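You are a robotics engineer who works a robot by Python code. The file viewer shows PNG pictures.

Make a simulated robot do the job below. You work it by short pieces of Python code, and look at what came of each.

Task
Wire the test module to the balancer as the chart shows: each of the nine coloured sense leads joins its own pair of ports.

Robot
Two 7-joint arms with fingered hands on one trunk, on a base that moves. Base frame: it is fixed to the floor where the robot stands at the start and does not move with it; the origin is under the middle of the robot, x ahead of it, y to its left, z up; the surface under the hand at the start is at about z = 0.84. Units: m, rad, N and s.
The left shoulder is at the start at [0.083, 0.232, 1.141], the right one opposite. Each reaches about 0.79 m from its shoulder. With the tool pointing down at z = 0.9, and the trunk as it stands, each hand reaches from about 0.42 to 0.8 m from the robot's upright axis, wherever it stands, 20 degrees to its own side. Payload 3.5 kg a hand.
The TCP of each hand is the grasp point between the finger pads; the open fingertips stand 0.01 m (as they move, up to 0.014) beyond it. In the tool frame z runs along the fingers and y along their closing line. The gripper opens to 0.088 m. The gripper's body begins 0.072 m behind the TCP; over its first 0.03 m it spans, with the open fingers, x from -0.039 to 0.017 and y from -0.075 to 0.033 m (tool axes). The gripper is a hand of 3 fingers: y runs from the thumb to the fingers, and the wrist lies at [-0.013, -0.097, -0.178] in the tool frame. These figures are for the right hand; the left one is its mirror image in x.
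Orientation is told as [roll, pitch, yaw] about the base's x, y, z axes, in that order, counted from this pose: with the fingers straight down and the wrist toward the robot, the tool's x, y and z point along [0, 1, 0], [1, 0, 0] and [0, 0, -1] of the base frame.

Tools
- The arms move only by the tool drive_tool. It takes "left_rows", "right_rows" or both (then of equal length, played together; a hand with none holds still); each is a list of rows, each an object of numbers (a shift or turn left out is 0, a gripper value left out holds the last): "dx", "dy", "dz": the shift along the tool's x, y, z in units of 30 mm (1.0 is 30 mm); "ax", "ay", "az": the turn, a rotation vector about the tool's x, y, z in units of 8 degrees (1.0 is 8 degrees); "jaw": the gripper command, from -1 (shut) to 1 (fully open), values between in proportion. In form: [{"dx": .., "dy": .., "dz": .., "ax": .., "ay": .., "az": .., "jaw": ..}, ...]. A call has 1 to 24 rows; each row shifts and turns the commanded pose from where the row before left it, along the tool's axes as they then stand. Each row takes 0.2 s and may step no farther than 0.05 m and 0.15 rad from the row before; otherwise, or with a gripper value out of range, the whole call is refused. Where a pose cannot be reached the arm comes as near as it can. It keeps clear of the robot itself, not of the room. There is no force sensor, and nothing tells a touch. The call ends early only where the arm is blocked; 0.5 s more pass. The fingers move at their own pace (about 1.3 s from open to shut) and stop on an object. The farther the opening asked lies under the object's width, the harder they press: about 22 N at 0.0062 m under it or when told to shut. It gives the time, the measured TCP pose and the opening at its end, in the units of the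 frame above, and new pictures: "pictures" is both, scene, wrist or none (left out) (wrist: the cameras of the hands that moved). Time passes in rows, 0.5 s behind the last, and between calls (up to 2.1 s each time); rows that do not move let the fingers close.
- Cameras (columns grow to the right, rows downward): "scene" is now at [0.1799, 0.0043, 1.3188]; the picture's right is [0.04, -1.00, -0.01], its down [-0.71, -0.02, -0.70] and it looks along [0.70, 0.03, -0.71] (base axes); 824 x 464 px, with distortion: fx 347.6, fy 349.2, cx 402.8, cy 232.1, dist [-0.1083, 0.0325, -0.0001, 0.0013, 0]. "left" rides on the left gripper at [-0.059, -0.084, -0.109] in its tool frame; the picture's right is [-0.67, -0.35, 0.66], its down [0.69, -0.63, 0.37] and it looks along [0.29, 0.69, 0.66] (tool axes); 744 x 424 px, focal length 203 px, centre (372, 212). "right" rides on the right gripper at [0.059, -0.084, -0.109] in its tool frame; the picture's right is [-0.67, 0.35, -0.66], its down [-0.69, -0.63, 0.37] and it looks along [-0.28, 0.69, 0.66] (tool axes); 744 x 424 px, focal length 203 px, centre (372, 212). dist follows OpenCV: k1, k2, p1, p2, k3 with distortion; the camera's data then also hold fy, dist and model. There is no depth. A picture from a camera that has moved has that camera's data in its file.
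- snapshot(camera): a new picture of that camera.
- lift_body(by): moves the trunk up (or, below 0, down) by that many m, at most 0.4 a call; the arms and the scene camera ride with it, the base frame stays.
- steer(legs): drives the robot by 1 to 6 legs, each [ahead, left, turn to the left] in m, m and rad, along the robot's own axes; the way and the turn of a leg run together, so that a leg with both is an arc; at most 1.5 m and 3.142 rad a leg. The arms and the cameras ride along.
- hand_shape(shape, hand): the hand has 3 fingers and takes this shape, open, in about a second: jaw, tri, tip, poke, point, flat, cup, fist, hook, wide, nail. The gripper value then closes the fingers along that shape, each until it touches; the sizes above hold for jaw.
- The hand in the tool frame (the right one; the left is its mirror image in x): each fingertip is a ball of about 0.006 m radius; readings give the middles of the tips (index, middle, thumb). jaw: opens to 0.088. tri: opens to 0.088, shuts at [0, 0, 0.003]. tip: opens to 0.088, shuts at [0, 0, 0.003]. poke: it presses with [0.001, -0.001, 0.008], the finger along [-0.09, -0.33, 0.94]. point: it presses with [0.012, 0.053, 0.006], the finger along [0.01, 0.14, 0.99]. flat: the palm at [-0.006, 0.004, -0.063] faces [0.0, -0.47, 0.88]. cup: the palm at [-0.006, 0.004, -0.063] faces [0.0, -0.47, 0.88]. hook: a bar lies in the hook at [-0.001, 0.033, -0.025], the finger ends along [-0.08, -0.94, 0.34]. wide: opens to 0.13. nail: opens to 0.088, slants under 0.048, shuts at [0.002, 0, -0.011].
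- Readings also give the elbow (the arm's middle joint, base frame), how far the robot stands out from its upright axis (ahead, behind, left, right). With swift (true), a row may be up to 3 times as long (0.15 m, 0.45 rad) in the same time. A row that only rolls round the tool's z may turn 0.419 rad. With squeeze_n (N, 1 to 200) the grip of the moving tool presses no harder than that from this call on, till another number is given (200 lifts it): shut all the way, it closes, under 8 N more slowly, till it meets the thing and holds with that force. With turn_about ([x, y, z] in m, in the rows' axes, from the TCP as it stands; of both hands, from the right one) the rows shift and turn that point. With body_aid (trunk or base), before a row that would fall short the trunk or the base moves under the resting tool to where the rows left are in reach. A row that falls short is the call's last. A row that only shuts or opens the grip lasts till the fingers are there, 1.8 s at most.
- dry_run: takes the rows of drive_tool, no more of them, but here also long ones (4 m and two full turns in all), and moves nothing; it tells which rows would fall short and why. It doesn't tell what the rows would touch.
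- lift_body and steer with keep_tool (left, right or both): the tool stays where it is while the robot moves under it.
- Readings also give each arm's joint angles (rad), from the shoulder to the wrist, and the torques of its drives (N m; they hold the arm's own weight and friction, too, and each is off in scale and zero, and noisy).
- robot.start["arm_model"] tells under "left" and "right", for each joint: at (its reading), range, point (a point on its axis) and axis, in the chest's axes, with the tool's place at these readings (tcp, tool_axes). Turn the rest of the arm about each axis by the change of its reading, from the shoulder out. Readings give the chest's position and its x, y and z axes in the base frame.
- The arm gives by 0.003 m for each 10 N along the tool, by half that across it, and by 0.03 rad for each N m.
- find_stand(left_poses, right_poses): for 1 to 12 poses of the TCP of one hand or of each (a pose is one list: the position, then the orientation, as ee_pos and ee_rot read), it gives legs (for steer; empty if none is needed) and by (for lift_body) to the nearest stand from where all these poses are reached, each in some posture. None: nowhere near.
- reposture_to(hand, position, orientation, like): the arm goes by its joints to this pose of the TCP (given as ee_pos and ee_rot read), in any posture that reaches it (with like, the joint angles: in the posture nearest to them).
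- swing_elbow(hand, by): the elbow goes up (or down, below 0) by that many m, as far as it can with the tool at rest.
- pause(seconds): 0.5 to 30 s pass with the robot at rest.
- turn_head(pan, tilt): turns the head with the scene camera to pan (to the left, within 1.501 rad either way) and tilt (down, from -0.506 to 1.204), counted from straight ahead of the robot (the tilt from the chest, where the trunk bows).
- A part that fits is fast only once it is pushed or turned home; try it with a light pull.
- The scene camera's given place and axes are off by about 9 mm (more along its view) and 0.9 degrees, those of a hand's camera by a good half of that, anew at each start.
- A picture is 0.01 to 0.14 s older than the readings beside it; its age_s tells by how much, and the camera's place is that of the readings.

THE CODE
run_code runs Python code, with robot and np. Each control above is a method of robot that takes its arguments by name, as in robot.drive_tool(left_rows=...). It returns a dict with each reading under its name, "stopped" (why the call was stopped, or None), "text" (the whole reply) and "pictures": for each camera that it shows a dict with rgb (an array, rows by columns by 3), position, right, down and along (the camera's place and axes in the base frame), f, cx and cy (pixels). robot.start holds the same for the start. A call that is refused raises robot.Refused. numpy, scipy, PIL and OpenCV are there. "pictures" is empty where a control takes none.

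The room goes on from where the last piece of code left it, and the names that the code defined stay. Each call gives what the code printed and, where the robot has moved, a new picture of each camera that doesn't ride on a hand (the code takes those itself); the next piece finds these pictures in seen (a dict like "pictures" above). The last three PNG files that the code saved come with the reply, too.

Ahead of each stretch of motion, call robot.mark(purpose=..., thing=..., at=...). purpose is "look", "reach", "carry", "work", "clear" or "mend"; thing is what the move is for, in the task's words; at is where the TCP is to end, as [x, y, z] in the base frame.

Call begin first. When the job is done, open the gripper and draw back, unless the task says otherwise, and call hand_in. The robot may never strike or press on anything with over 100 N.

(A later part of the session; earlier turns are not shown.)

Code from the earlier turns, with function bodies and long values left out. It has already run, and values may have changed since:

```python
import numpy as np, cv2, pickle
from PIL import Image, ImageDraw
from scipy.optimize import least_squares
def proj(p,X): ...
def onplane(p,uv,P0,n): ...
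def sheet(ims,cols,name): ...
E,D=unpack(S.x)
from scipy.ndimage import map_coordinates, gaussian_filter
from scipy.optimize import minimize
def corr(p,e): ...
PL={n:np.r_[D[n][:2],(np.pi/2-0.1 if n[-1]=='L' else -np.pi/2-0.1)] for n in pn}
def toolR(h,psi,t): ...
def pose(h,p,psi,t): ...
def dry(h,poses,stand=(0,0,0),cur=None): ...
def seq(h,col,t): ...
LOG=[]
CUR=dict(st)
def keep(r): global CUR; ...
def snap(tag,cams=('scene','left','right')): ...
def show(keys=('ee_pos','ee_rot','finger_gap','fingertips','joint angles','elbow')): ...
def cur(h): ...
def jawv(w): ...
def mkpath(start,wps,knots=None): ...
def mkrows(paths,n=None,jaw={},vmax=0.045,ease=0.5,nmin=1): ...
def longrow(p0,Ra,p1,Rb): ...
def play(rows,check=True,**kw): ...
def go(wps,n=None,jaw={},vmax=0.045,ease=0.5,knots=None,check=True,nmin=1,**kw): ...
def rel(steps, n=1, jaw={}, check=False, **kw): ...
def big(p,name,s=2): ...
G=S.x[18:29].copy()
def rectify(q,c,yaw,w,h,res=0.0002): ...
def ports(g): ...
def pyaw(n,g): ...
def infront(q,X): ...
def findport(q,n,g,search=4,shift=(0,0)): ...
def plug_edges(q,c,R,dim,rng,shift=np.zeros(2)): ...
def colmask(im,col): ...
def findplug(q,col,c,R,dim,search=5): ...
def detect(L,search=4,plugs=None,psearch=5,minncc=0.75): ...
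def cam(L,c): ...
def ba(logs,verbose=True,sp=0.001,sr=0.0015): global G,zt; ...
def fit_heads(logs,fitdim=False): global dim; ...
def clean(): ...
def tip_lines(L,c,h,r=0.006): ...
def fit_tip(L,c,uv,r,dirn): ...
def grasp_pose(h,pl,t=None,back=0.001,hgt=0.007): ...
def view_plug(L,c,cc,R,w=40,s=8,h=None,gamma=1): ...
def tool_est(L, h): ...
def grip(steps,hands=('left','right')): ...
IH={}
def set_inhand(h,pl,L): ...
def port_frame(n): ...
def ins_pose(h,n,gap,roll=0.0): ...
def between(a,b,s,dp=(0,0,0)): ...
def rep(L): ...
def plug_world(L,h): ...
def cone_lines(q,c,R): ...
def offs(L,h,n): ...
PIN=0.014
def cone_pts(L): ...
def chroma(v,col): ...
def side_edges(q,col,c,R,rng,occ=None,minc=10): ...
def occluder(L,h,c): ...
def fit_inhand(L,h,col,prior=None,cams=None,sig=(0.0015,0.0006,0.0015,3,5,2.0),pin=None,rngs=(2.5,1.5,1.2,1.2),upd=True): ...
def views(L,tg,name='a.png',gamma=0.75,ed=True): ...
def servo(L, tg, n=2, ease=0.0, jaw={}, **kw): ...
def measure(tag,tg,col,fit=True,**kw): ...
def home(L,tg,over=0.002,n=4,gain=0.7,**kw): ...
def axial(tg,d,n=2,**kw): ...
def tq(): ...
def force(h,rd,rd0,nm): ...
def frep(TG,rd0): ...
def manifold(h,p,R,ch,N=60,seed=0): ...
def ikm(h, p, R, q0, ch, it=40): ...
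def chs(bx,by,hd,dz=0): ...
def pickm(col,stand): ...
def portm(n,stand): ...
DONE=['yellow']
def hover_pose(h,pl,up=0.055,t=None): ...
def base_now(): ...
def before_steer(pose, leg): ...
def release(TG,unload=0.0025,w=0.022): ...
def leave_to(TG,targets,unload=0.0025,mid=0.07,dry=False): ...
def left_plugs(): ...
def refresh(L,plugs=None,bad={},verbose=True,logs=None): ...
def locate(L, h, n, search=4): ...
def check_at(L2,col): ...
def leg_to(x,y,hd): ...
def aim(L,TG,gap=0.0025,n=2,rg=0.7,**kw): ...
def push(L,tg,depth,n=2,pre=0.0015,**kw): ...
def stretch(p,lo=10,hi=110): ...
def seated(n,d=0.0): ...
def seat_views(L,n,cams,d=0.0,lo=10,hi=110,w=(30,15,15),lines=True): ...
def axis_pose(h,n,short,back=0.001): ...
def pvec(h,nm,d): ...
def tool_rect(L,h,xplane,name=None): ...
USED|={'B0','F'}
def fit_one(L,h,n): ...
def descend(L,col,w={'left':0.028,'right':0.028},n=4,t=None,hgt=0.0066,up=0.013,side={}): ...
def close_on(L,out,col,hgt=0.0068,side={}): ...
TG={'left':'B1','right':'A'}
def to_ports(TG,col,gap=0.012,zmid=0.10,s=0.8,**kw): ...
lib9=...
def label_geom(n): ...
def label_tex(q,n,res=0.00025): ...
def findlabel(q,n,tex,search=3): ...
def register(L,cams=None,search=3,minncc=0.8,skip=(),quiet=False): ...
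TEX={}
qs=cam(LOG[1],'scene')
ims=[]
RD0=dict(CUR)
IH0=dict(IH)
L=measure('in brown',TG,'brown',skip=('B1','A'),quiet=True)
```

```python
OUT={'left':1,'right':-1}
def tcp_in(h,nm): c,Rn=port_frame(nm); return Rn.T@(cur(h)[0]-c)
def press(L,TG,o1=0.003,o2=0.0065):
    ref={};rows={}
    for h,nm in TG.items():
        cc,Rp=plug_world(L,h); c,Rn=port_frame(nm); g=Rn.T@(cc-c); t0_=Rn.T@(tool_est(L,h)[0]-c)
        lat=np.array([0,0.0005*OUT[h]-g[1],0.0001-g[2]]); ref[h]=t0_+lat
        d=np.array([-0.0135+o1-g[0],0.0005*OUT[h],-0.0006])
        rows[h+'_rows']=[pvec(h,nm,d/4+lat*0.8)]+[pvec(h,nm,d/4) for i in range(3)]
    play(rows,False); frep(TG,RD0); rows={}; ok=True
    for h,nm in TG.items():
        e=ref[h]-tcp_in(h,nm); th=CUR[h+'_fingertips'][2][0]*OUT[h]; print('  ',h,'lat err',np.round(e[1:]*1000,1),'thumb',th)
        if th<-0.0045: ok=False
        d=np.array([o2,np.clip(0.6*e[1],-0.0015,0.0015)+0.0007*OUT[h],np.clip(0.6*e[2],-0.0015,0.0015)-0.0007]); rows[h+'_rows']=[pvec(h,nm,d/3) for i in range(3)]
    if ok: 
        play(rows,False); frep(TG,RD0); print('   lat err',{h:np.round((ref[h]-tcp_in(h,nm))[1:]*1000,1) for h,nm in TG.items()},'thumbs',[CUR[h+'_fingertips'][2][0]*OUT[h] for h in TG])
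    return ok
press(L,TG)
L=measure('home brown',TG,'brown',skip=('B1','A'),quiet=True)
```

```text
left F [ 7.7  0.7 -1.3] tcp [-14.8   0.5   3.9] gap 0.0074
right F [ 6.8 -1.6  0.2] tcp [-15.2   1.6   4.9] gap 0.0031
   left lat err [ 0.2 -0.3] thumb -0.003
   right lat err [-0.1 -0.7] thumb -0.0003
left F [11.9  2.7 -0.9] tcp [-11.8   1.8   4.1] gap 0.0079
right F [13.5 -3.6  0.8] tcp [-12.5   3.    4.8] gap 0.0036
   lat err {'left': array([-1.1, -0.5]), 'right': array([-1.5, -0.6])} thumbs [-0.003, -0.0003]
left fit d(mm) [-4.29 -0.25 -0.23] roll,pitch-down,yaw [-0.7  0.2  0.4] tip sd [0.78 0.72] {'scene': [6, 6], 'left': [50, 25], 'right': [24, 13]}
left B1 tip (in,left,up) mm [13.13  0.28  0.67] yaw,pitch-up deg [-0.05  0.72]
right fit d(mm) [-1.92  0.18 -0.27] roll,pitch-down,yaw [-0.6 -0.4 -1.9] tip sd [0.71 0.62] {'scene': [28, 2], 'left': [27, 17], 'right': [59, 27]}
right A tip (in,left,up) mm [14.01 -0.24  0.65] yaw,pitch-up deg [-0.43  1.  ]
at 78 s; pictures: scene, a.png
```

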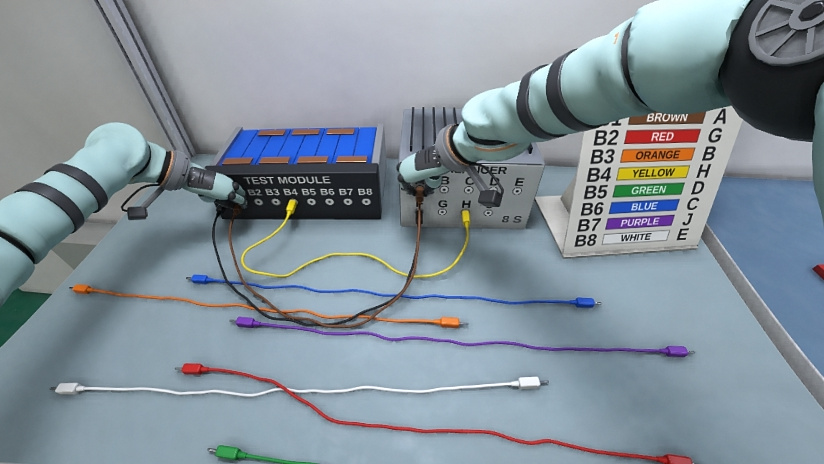

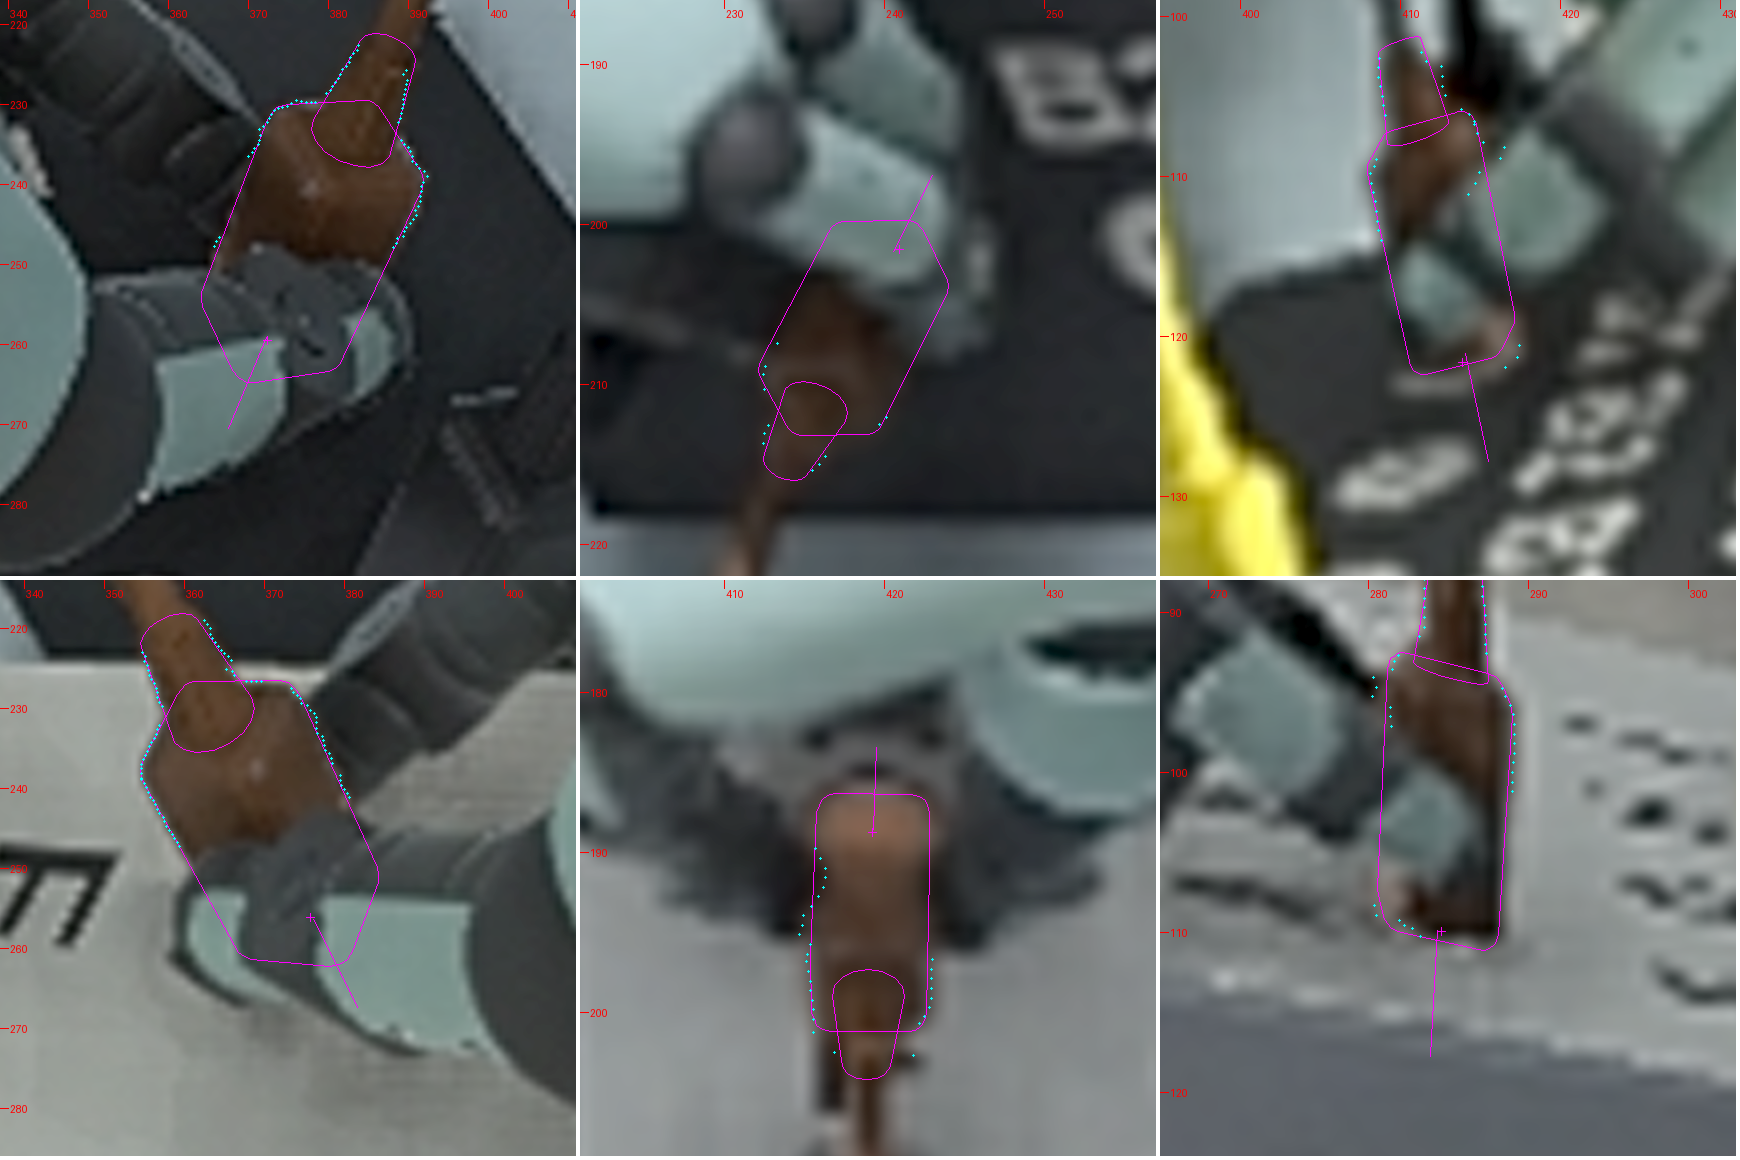

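```python
def pull(TG,col,d={'left':0.0125,'right':0.0125}):
    robot.mark(purpose='work',thing='light pull on the %s plugs'%col,at=[float(v) for v in cur(list(TG)[0])[0]])
    play({h+'_rows':[pvec(h,nm,np.array([-d[h],-0.001*OUT[h],0.0013])/3)]*3 for h,nm in TG.items()},False); frep(TG,RD0)
    return measure('pull '+col,TG,col,skip=tuple(TG.values()),quiet=True)
L=pull(TG,'brown')
```

```text
left F [-0.5 -2.3 -3.7] tcp [-15.4   1.2   2.9] gap 0.0079
right F [-0.9 -2.7 -0. ] tcp [-16.8   1.    5.3] gap 0.0033
left fit d(mm) [-1.71 -0.4   0.52] roll,pitch-down,yaw [-0.4 -0.1  0.3] tip sd [0.71 0.58] {'scene': [11, 6], 'left': [58, 24], 'right': [23, 7]}
left B1 tip (in,left,up) mm [12.75  0.1   0.92] yaw,pitch-up deg [0.19 1.24]
right fit d(mm) [0.52 0.4  0.19] roll,pitch-down,yaw [-1.4  0.9 -0.6] tip sd [0.7  0.55] {'scene': [26, 2], 'left': [32, 11], 'right': [37, 23]}
right A tip (in,left,up) mm [13.85  0.16 -0.5 ] yaw,pitch-up deg [ 0.54 -0.23]
at 79 s; pictures: scene, a.png
```

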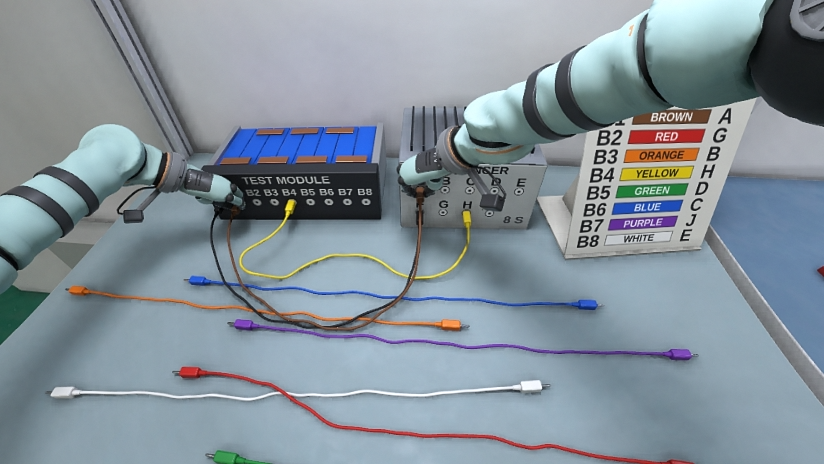

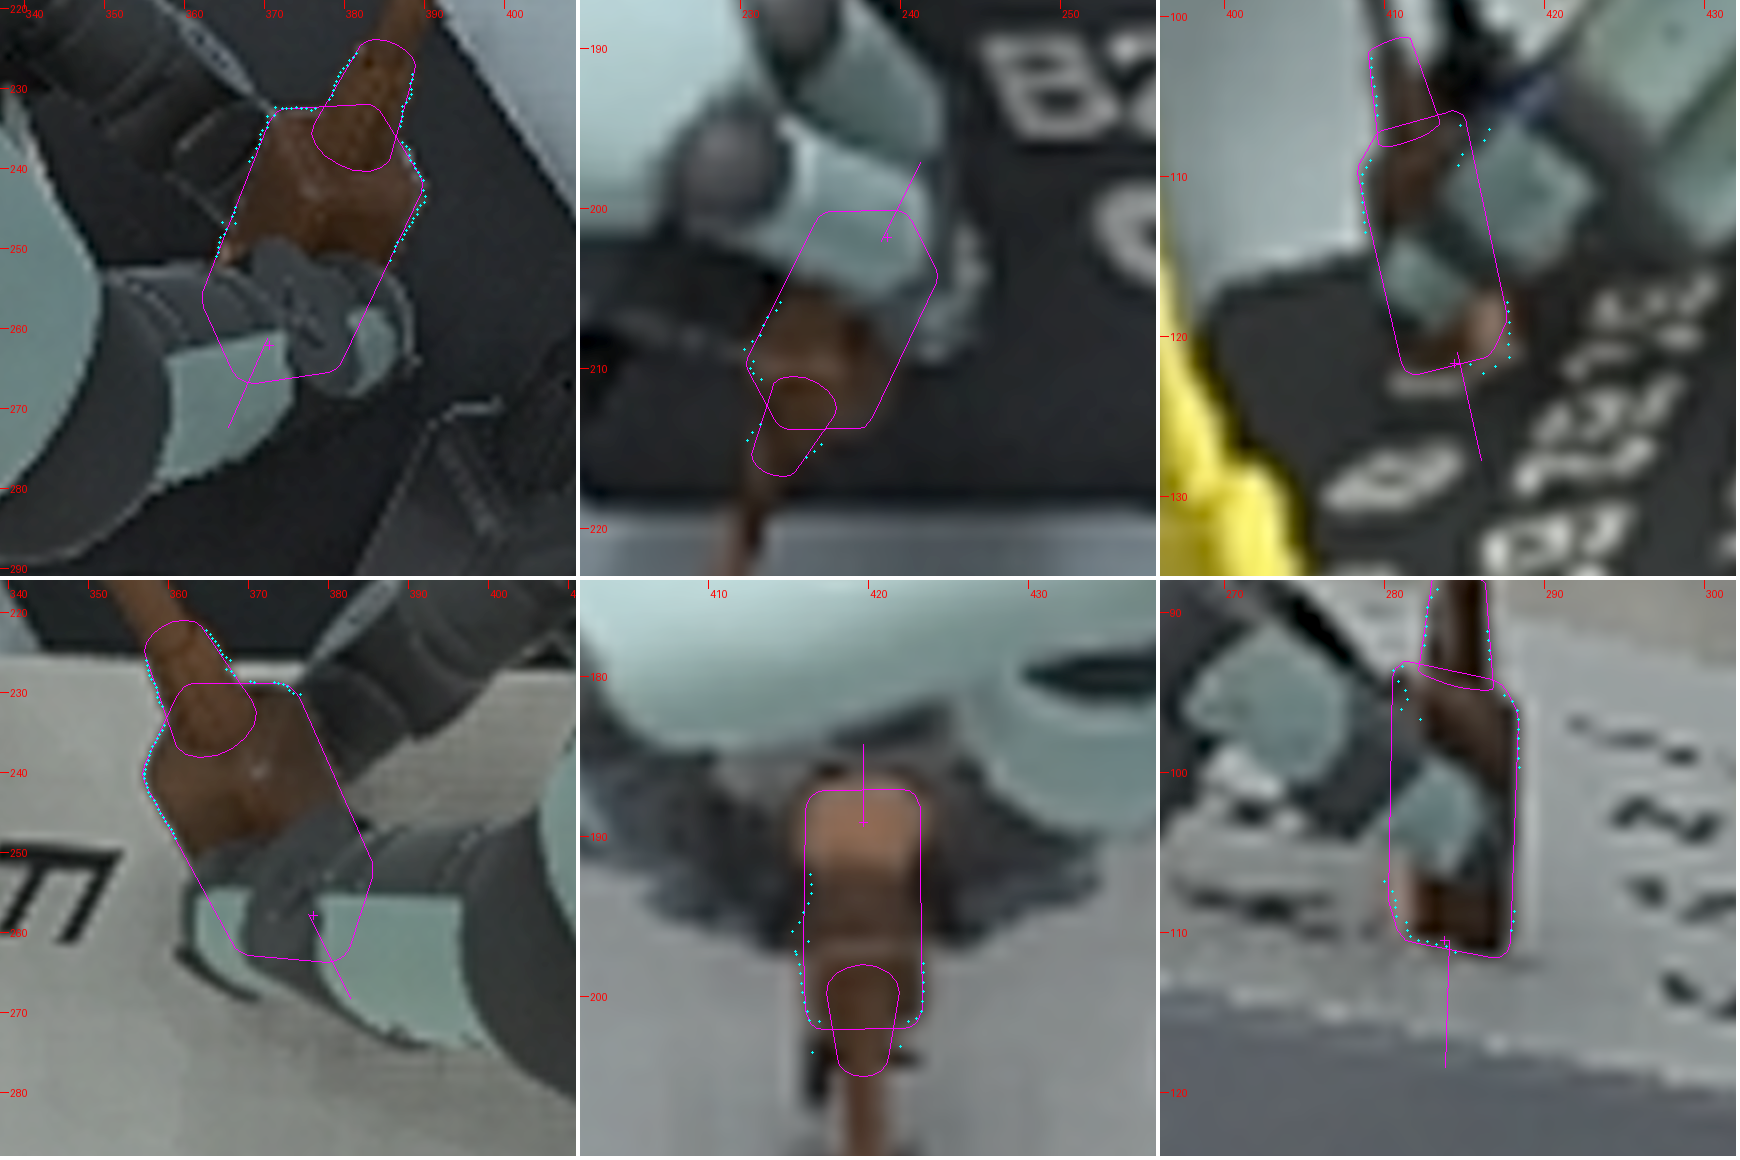

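```python
play({h+'_rows':[pvec(h,nm,[-0.003,0,0.0005 if h=='left' else 0])] for h,nm in TG.items()},False); frep(TG,RD0)
L=measure('pull2 brown',TG,'brown',skip=tuple(TG.values()),quiet=True)
sheet(seat_views(L,'B1',('left','scene','right'),0.0,hi=160)+seat_views(L,'B0',('left','scene','right'),0.0,hi=160,w=(50,15,15)),3,'b.png')
```

```text
left F [-5.3 -2.8 -1.5] tcp [-16.4   0.2   3.6] gap 0.0077
right F [-3.5 -0.1 -0. ] tcp [-17.2   1.6   2.8] gap 0.0032
left fit d(mm) [-0.41 -0.36  0.54] roll,pitch-down,yaw [-0.1 -1.5  0.7] tip sd [0.7  0.59] {'scene': [17, 7], 'left': [64, 25], 'right': [27, 11]}
left B1 tip (in,left,up) mm [12.76  0.23  1.4 ] yaw,pitch-up deg [0.69 2.57]
right fit d(mm) [1.5  0.5  0.68] roll,pitch-down,yaw [-2.2 -1.3  0.6] tip sd [0.61 0.44] {'scene': [19, 4], 'left': [37, 15], 'right': [59, 24]}
right A tip (in,left,up) mm [13.53  0.21  0.46] yaw,pitch-up deg [1.73 1.89]
at 79 s; pictures: scene, a.png, b.png
```

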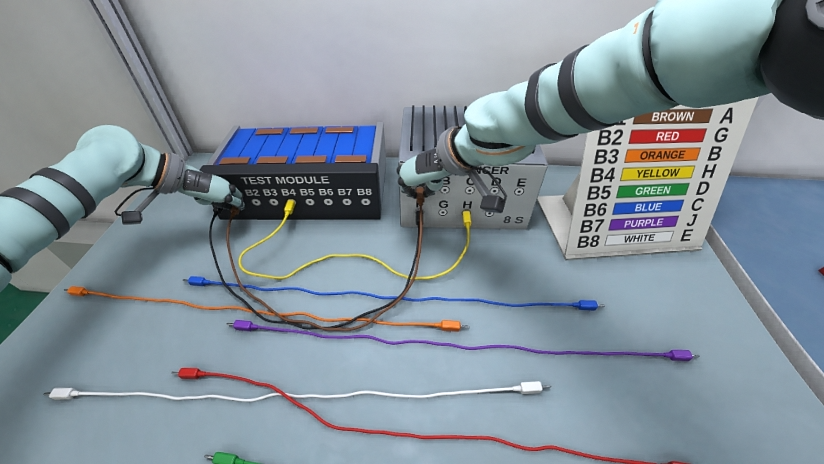

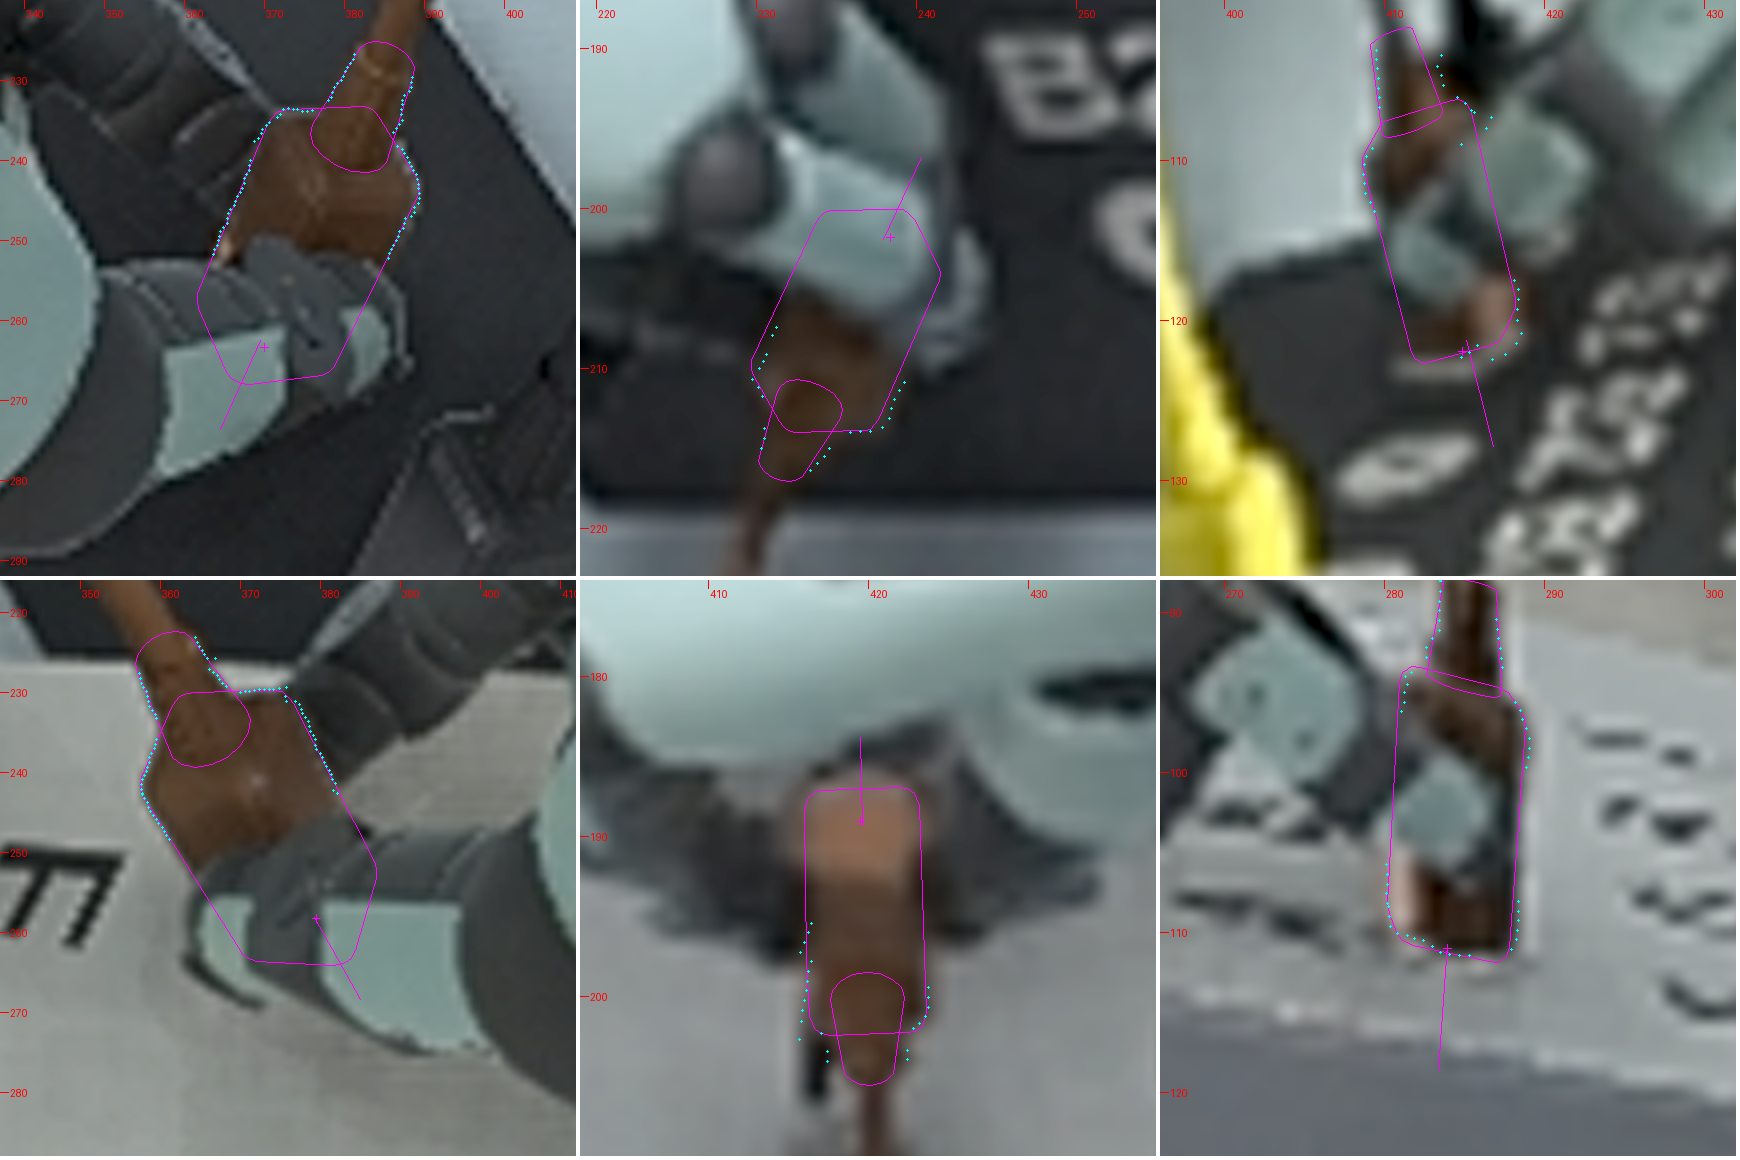

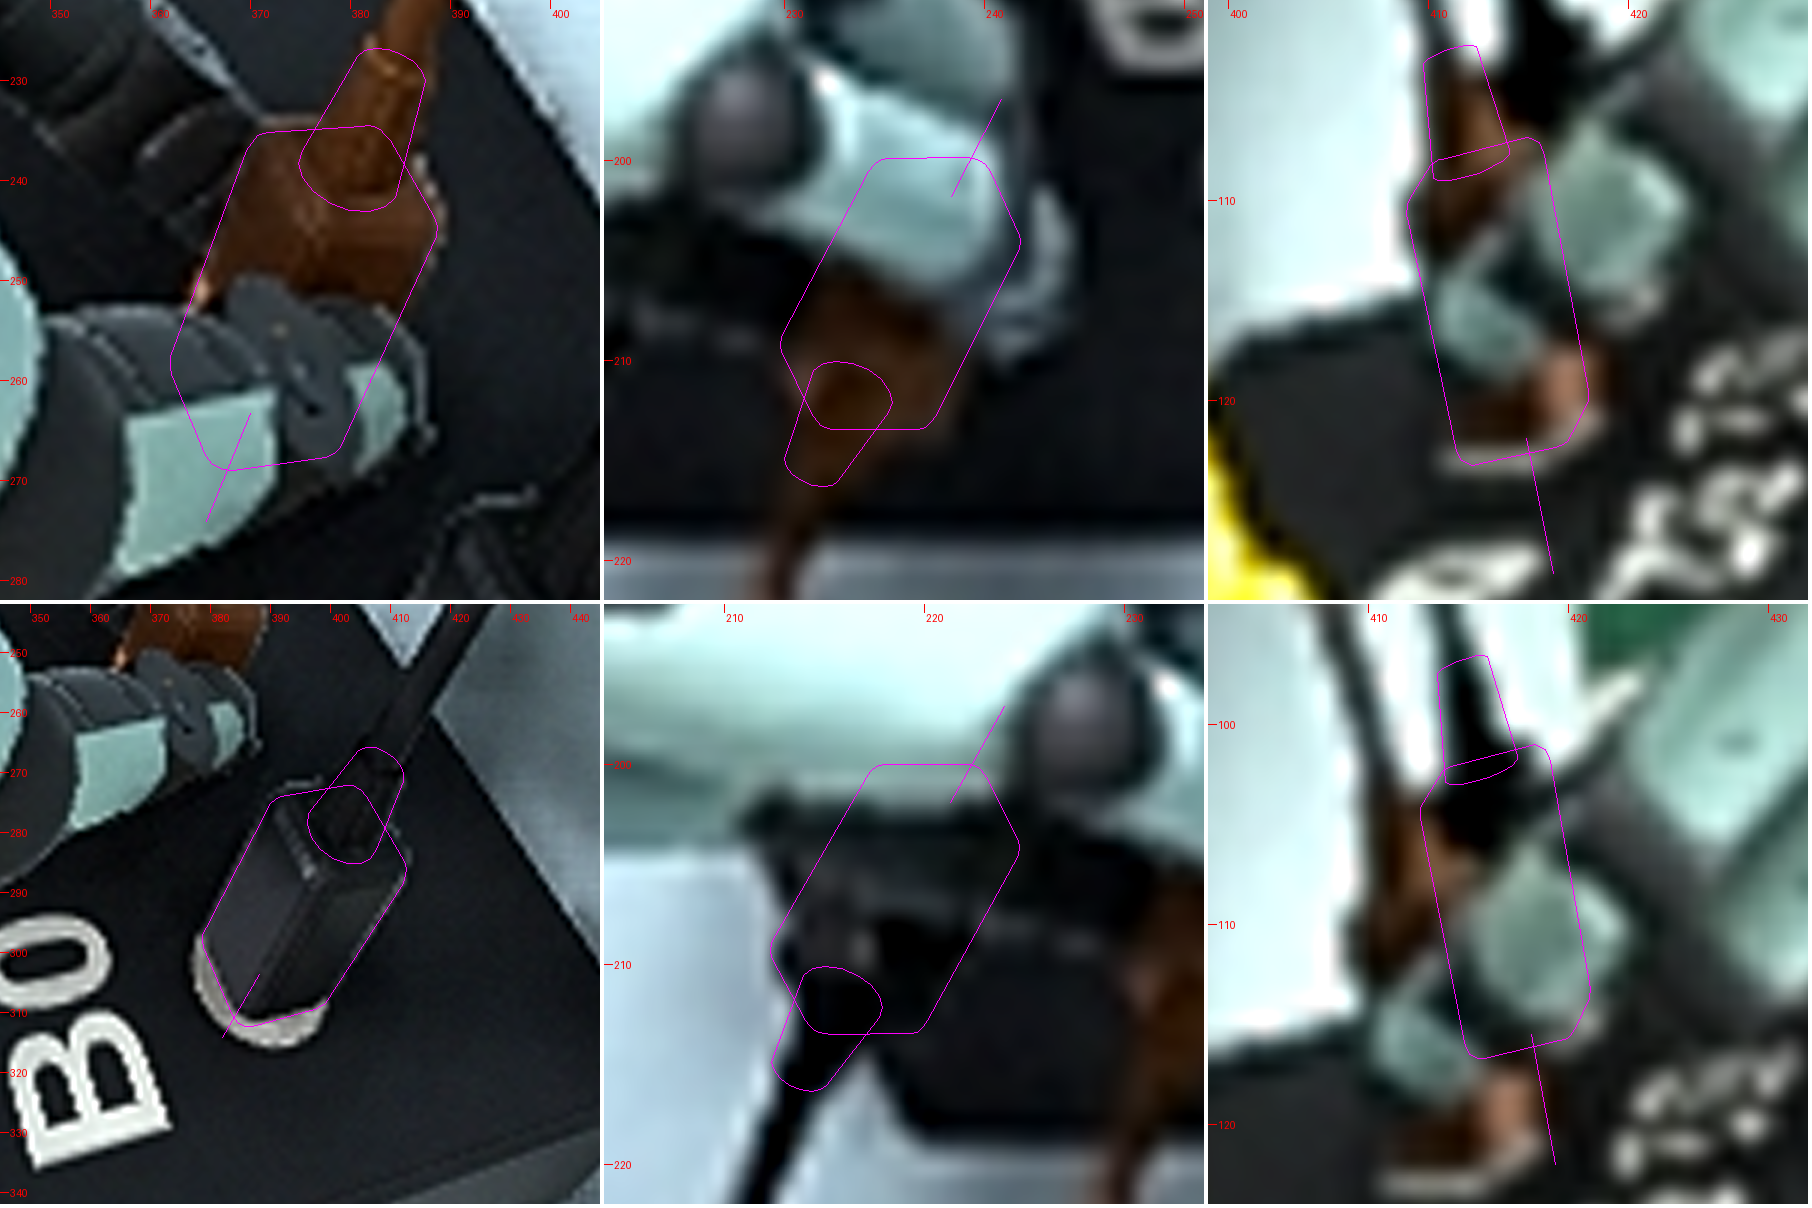

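```python
for stand in[(-0.03,0.04,-0.1),(-0.06,0.04,-0.1),(-0.06,0.0,-0.1),(-0.04,0.04,-0.2),(-0.08,0.05,-0.1),(-0.1,0.03,-0.1),(-0.12,0.0,-0.1)]:
    print(stand,{c:[(float(a),b) for a,b in pickm(c,stand)] for c in('red','green','white','purple')})
for stand in[(-0.06,0.03,-0.093),(-0.08,0.05,-0.093)]:
    leg=leg_to(*stand); leg[2]=0
    T={h:before_steer(hover_pose(h,PL['red'+s],0.07),leg) for h,s in(('left','L'),('right','R'))}; print(leg,[T[h][0] for h in T]); leave_to(TG,T,dry=True)
```

```text
(-0.03, 0.04, -0.1) {'red': [(0.44, 4), (0.12, 4)], 'green': [(0.01, 4), (-0.05, 4)], 'white': [(0.58, 4), (0.41, 5)], 'purple': [(0.72, 4), (0.61, 4)]}
(-0.06, 0.04, -0.1) {'red': [(0.56, 4), (0.22, 5)], 'green': [(0.12, 4), (0.05, 4)], 'white': [(0.69, 4), (0.42, 5)], 'purple': [(0.86, 4), (0.74, 4)]}
(-0.06, 0.0, -0.1) {'red': [(0.58, 4), (0.26, 4)], 'green': [(0.1, 4), (0.03, 4)], 'white': [(0.79, 4), (0.46, 5)], 'purple': [(0.86, 4), (0.67, 6)]}
(-0.04, 0.04, -0.2) {'red': [(0.39, 4), (0.25, 4)], 'green': [(-0.03, 4), (0.05, 4)], 'white': [(0.56, 4), (0.49, 6)], 'purple': [(0.66, 4), (0.75, 4)]}
(-0.08, 0.05, -0.1) {'red': [(0.65, 4), (0.23, 5)], 'green': [(0.2, 4), (0.13, 4)], 'white': [(0.75, 4), (0.52, 6)], 'purple': [(0.97, 4), (0.84, 4)]}
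(-0.1, 0.03, -0.1) {'red': [(0.74, 4), (0.28, 5)], 'green': [(0.26, 4), (0.18, 4)], 'white': [(0.89, 4), (0.61, 6)], 'purple': [(1.07, 4), (0.93, 4)]}
(-0.12, 0.0, -0.1) {'red': [(0.86, 4), (0.35, 5)], 'green': [(0.33, 4), (0.14, 6)], 'white': [(1.01, 2), (0.7, 6)], 'purple': [(1.19, 4), (0.93, 6)]}
[-0.1839195758414858, -0.06617280122745257, 0] [array([0.7067, 0.4072, 0.9208]), array([ 0.5478, -0.2057,  0.9208])]
20 ['right hand would fall short: row 9 (row 9: joint 3, 5 at its end (1 is at the shoulder); short by 0.008 m and 0.035 rad; another posture of the arm reaches the last pose; with body_aid the robot looks for a place from which the rows are in reach)', 'left fingertips at the last pose, as now bent (base frame): [[0.717, 0.408, 0.918], [0.704, 0.389, 0.967], [0.698, 0.408, 0.918]]']
[-0.20573873786921712, -0.048174907783840704, 0] [array([0.7266, 0.3871, 0.9208]), array([ 0.5678, -0.2258,  0.9208])]
20 ['right hand would fall short: row 9, 10, 11 (row 9: joint 3, 5 at its end (1 is at the shoulder); short by 0.008 m and 0.035 rad; another posture of the arm reaches the last pose; with body_aid the robot looks for a place from which the rows are in reach)', 'left fingertips at the last pose, as now bent (base frame): [[0.736, 0.388, 0.917], [0.724, 0.368, 0.967], [0.717, 0.388, 0.918]]']
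at 79 s; pictures: scene
```

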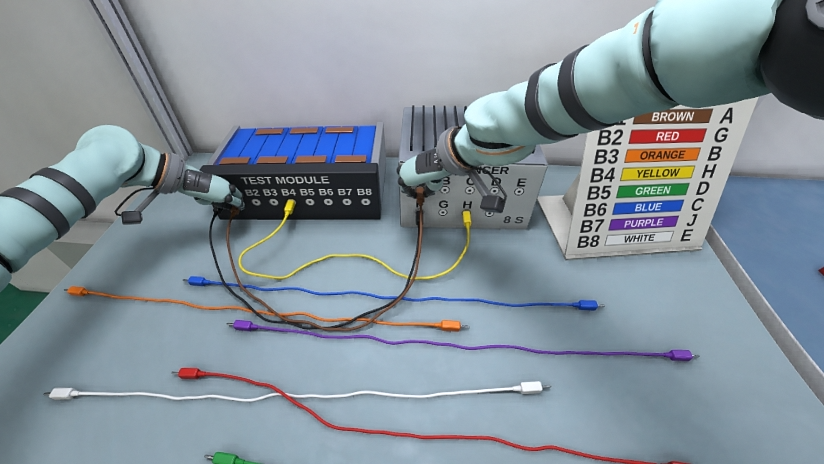

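```python
def leave_rows(TG,targets,unload,mid,sp,sr,w=0.02):
    pre=release(TG,unload,w); paths={}
    for h,nm in TG.items():
        p,R=cur(h); a=(p-R[:,2]*0.04+[0,0,0.015],R); b=targets[h]
        m=(np.r_[between(a,b,sp[h])[0][:2],max(a[0][2],b[0][2])+mid*0.5],between(a,b,sr[h])[1])
        paths[h]=mkpath((p,R),[a,m,b],[0,0.16,0.55,1])
    rows=mkrows(paths,ease=0.5)
    for k in rows: rows[k][4]['jaw']=jawv(0.034); rows[k]=pre[k]+rows[k]
    return rows
def leave_to(TG,targets,unload=0.003,mid=0.07,dry=False):
    for sp,sr in[(0.45,0.45),(0.55,0.35),(0.35,0.55),(0.7,0.35),(0.25,0.55),(0.7,0.25),(0.15,0.55)]:
        rows=leave_rows(TG,targets,unload,mid,{'left':0.45,'right':sp},{'left':0.45,'right':sr})
        tx=robot.dry_run(**{k:v[:24] for k,v in rows.items()})['text'].split('\n')[0]; print(sp,sr,len(rows['left_rows']),tx[:150])
        if 'every row' in tx: break
    else: raise RuntimeError('no path')
    if dry: return
    play(rows)
    for h in TG: print(h,'err',np.round(1000*(cur(h)[0]-targets[h][0]),1))
USED|={'B1','A'}; DONE.append('brown')
leg=leg_to(-0.07,0.04,-0.093); leg[2]=0.0
T={h:before_steer(hover_pose(h,PL['red'+s],0.08),leg) for h,s in(('left','L'),('right','R'))}
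robot.mark(purpose='clear',thing='brown sense lead',at=[float(v) for v in T['left'][0]])
leave_to(TG,T)
robot.mark(purpose='reach',thing='red sense lead, both plugs',at=[float(v) for v in grasp_pose('left',PL['redL'])[0]])
keep(robot.steer(legs=[leg])); STAND=4; show()
pics=snap('hover red'); L=LOG[-1]; big(pics['left'],'left.png');big(pics['right'],'right.png')
register(L,search=6)
for h,n in(('left','redL'),('right','redR')): locate(L,h,n,8); 
```

```text
0.45 0.45 20 right hand would fall short: row 9 (row 9: joint 3, 5 at its end (1 is at the shoulder); short by 0.006 m and 0.035 rad; another posture of the arm re
0.55 0.35 23 every row is in reach
left err [ 1.4  2.9 -0.8]
right err [ 2.1 -1.7 -1.6]
left {'ee_pos': [0.5168, 0.3597, 0.9312], 'ee_rot': [0.526, 0.001, -0.051], 'finger_gap': 0.0329, 'fingertips': [[-0.0007, 0.0226, 0.0037], [0.0071, -0.0043, -0.0406], [0.0006, -0.0238, 0.0027]], 'joint angles': [1.356, 1.395, -1.269, 1.941, 1.258, -1.644, 1.386], 'elbow': [0.2277, 0.4964, 1.1484]}
right {'ee_pos': [0.358, -0.2558, 0.9303], 'ee_rot': [-0.519, 0.004, -0.241], 'finger_gap': 0.0347, 'fingertips': [[0.0001, 0.023, 0.003], [-0.0064, -0.004, -0.0391], [0.0005, -0.0239, 0.0016]], 'joint angles': [2.347, 0.929, -2.372, 2.276, -2.491, 1.499, -1.778], 'elbow': [0.2067, -0.321, 1.3136]}
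t 88.0 [-0.0704, 0.0388, -0.099] [-0.0454, 0.0358, 1.1216] [0.595, 0.263, 0.559, 0.406]
 reg scene [-0.3 -0.1  1.2 -0.2  0.  -0.1] B2:0.0 B3:0.0 B5:0.0 B6:0.0 B7:0.0 B8:0.0 B:0.1 C:0.0 D:0.0 E:0.0 G:0.0 J:0.0 | B0:0.1 B1:0.0 B2:0.0 B3:0.1 B4:0.1 B5:0.2 B6:0.1 B7:0.0 B8:0.1 A:0.1 B:0.1 C:0.1 D:0.2 E:0.1 G:0.1 H:0.1 J:0.0
 reg left [-0.3 -0.4 -0.2  0.3 -0.2  0. ] B2:0.0 B3:0.0 B5:0.0 | B0:0.1 B1:0.0 B2:0.0 B3:0.1 B4:0.1 B5:0.0
 reg right [0. 0. 0. 0. 0. 0.]  |
at 88 s; pictures: scene, left.png, right.png
```

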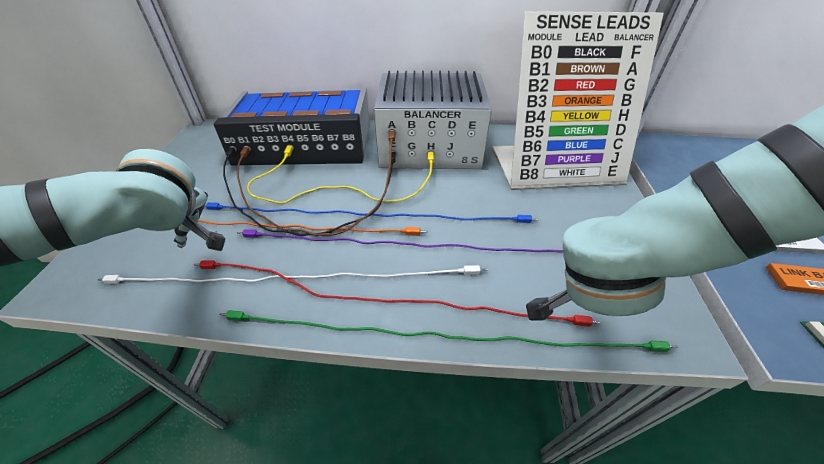

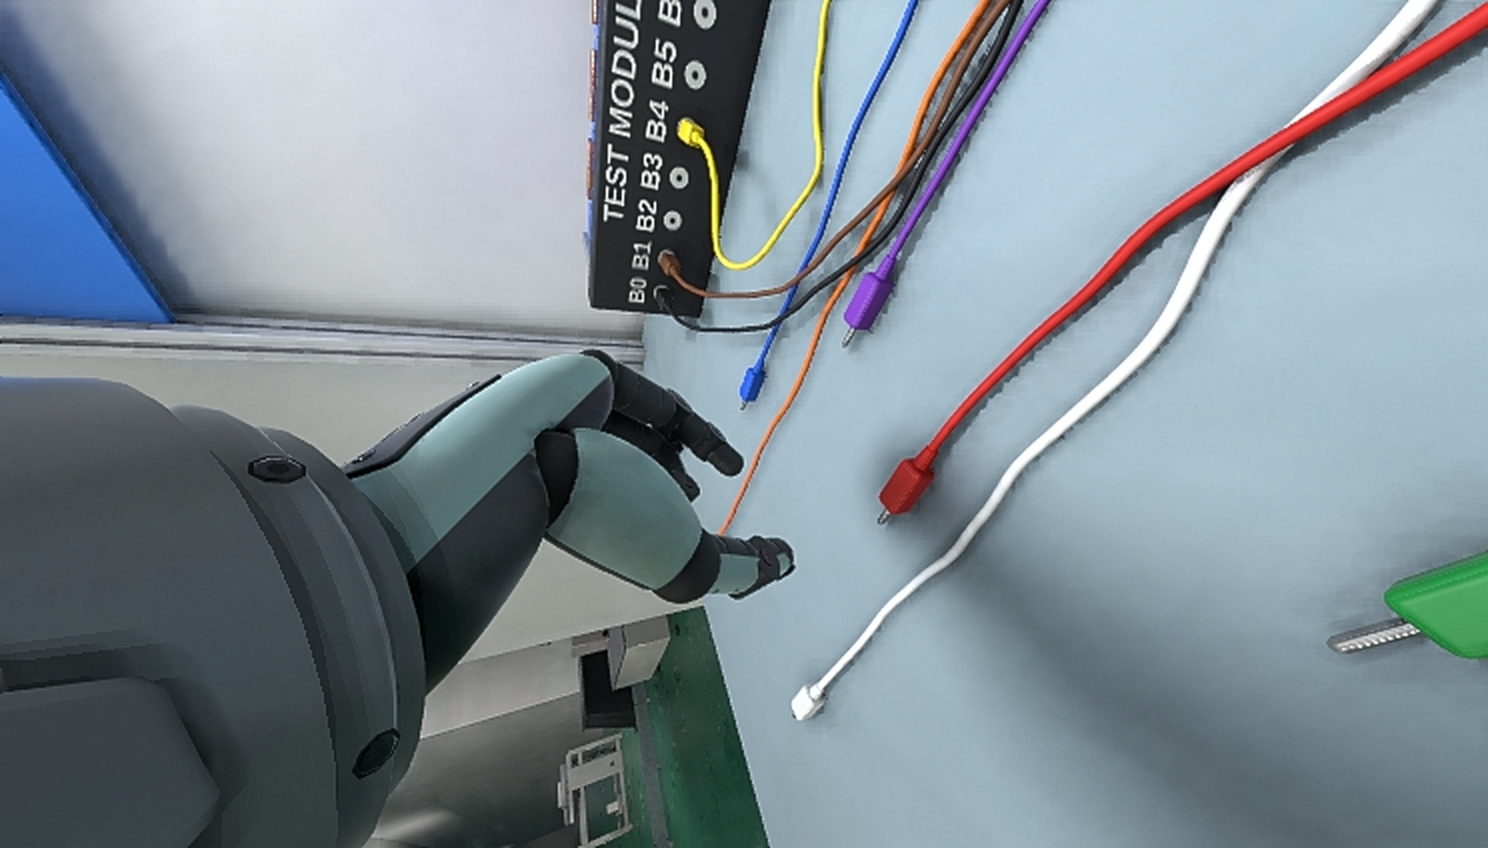

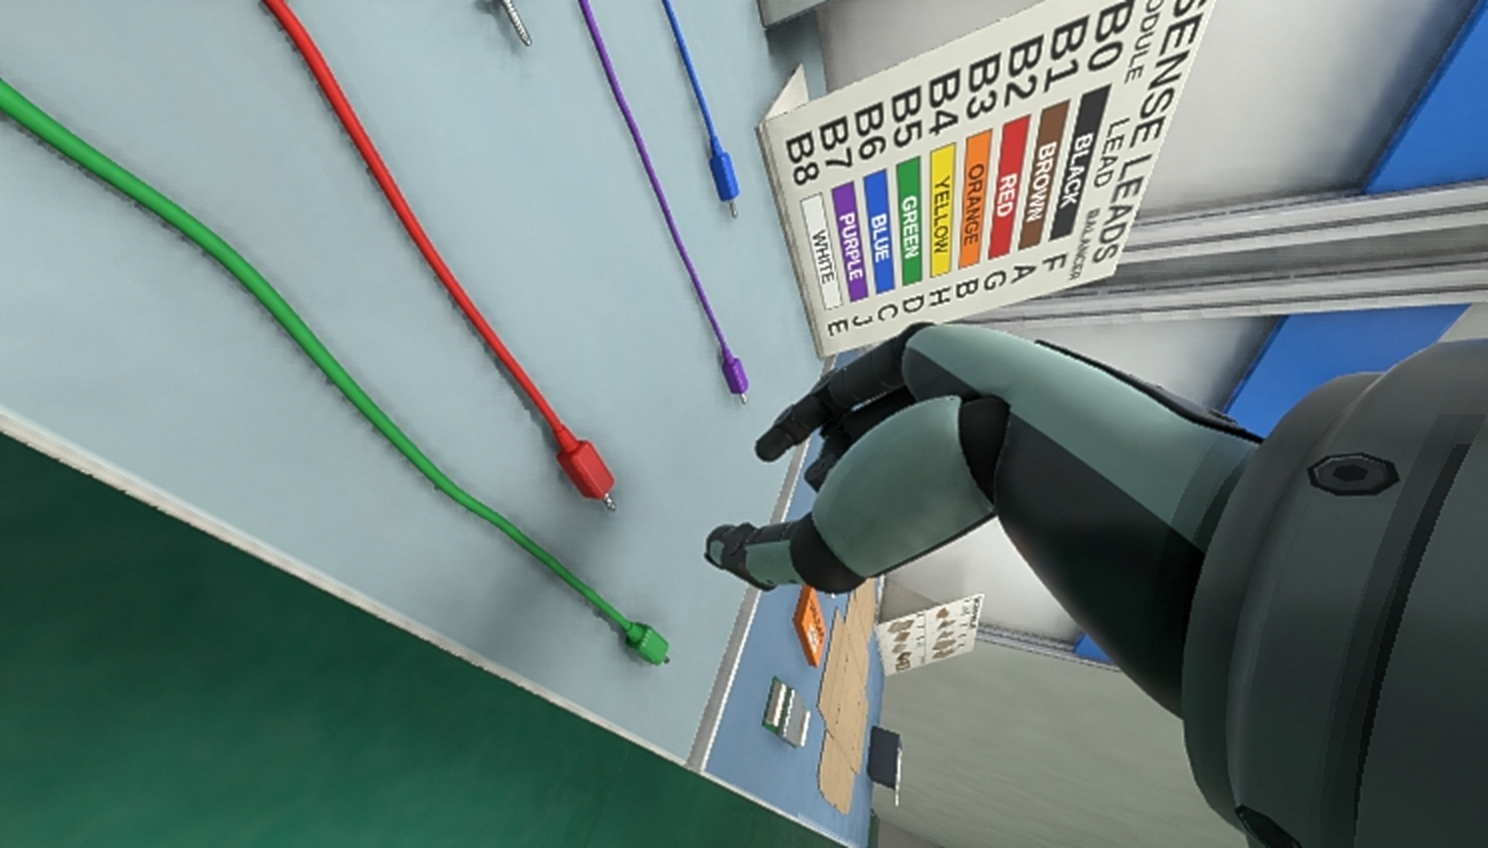

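```python
for h,n in(('left','redL'),('right','redR')):
    v=fit_one(L,h,n); PL[n]=np.r_[v[:2],(v[2]+PL[n][2])/2]
L,out=descend(L,'red',n=5)
```

```text
redL was [0.5173 0.3619] 87.4 now [0.5164 0.3614] 87.0
redR was [ 0.3577 -0.256 ] -104.0 now [ 0.3581 -0.2569] -103.9
left pinch in plug frame mm [-0.5 -0.7 20. ] shift (array([ 0.3, -0.1]), np.float32(0.82), np.float64(0.08)) reg [ 0.4 -0.3 -0.4  0.4  0.4 -0.1] ['B2', 'B3', 'B5']
right pinch in plug frame mm [ 0.5  1.3 18.6] shift (array([-0.1, -0.2]), np.float32(0.76), np.float64(0.1)) reg [0. 0. 0. 0. 0. 0.] []
at 90 s; pictures: scene, a.png
```

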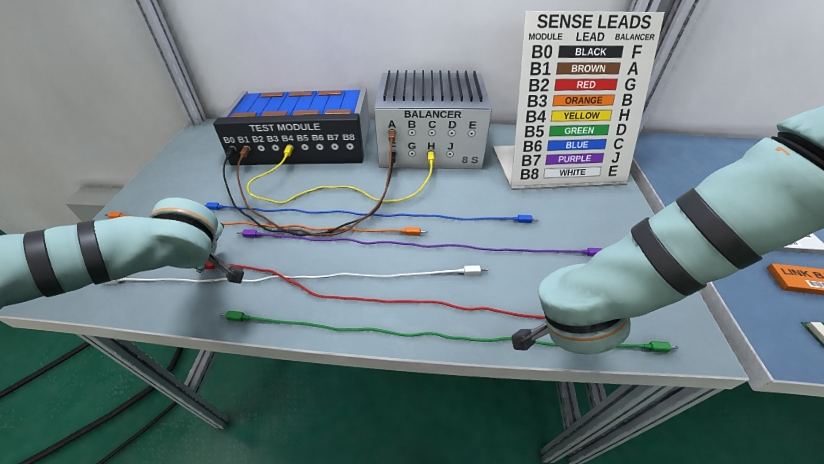

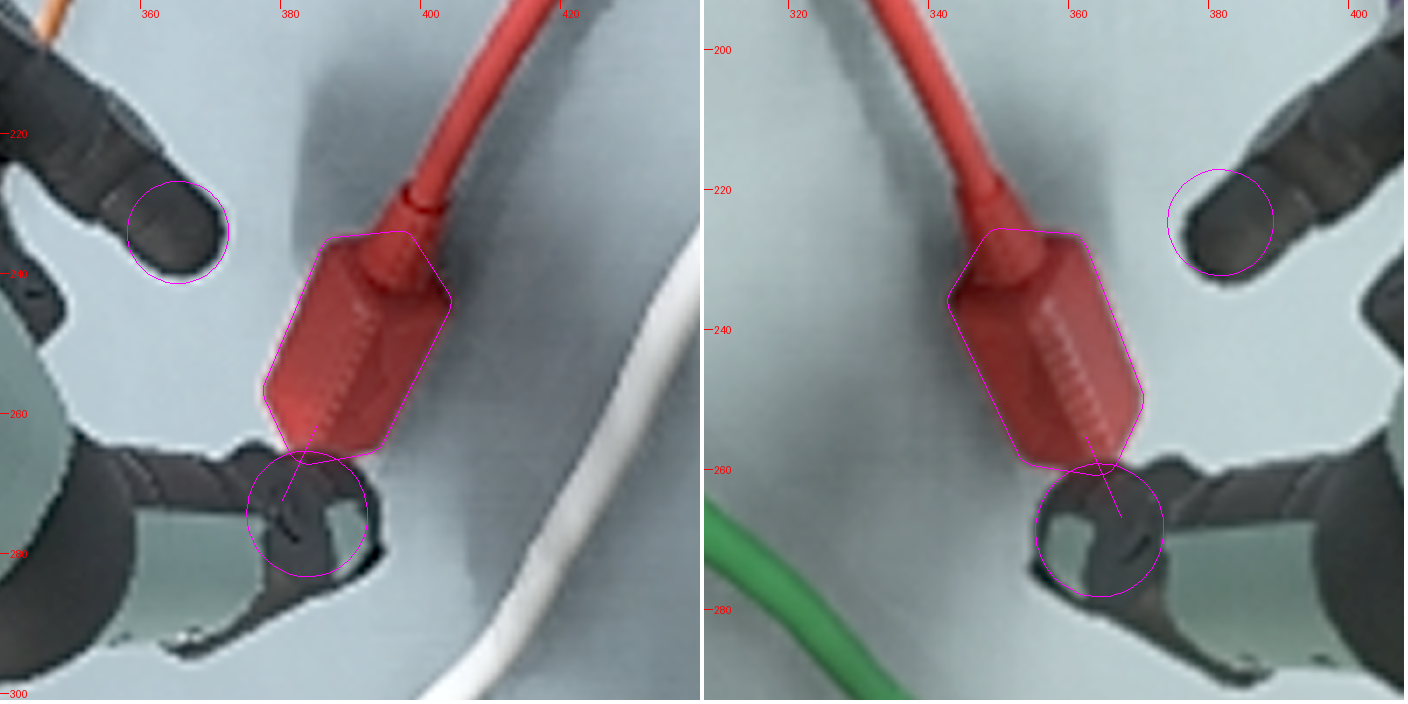

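```python
L=close_on(L,out,'red')
```

```text
gaps 0.0107 0.0073 [[0.0004, 0.0114, 0.0037], [0.0003, -0.0086, 0.0019]] [[0.0008, 0.0082, 0.0028], [0.001, -0.0107, 0.0019]]
at 93 s; pictures: scene, a.png
```

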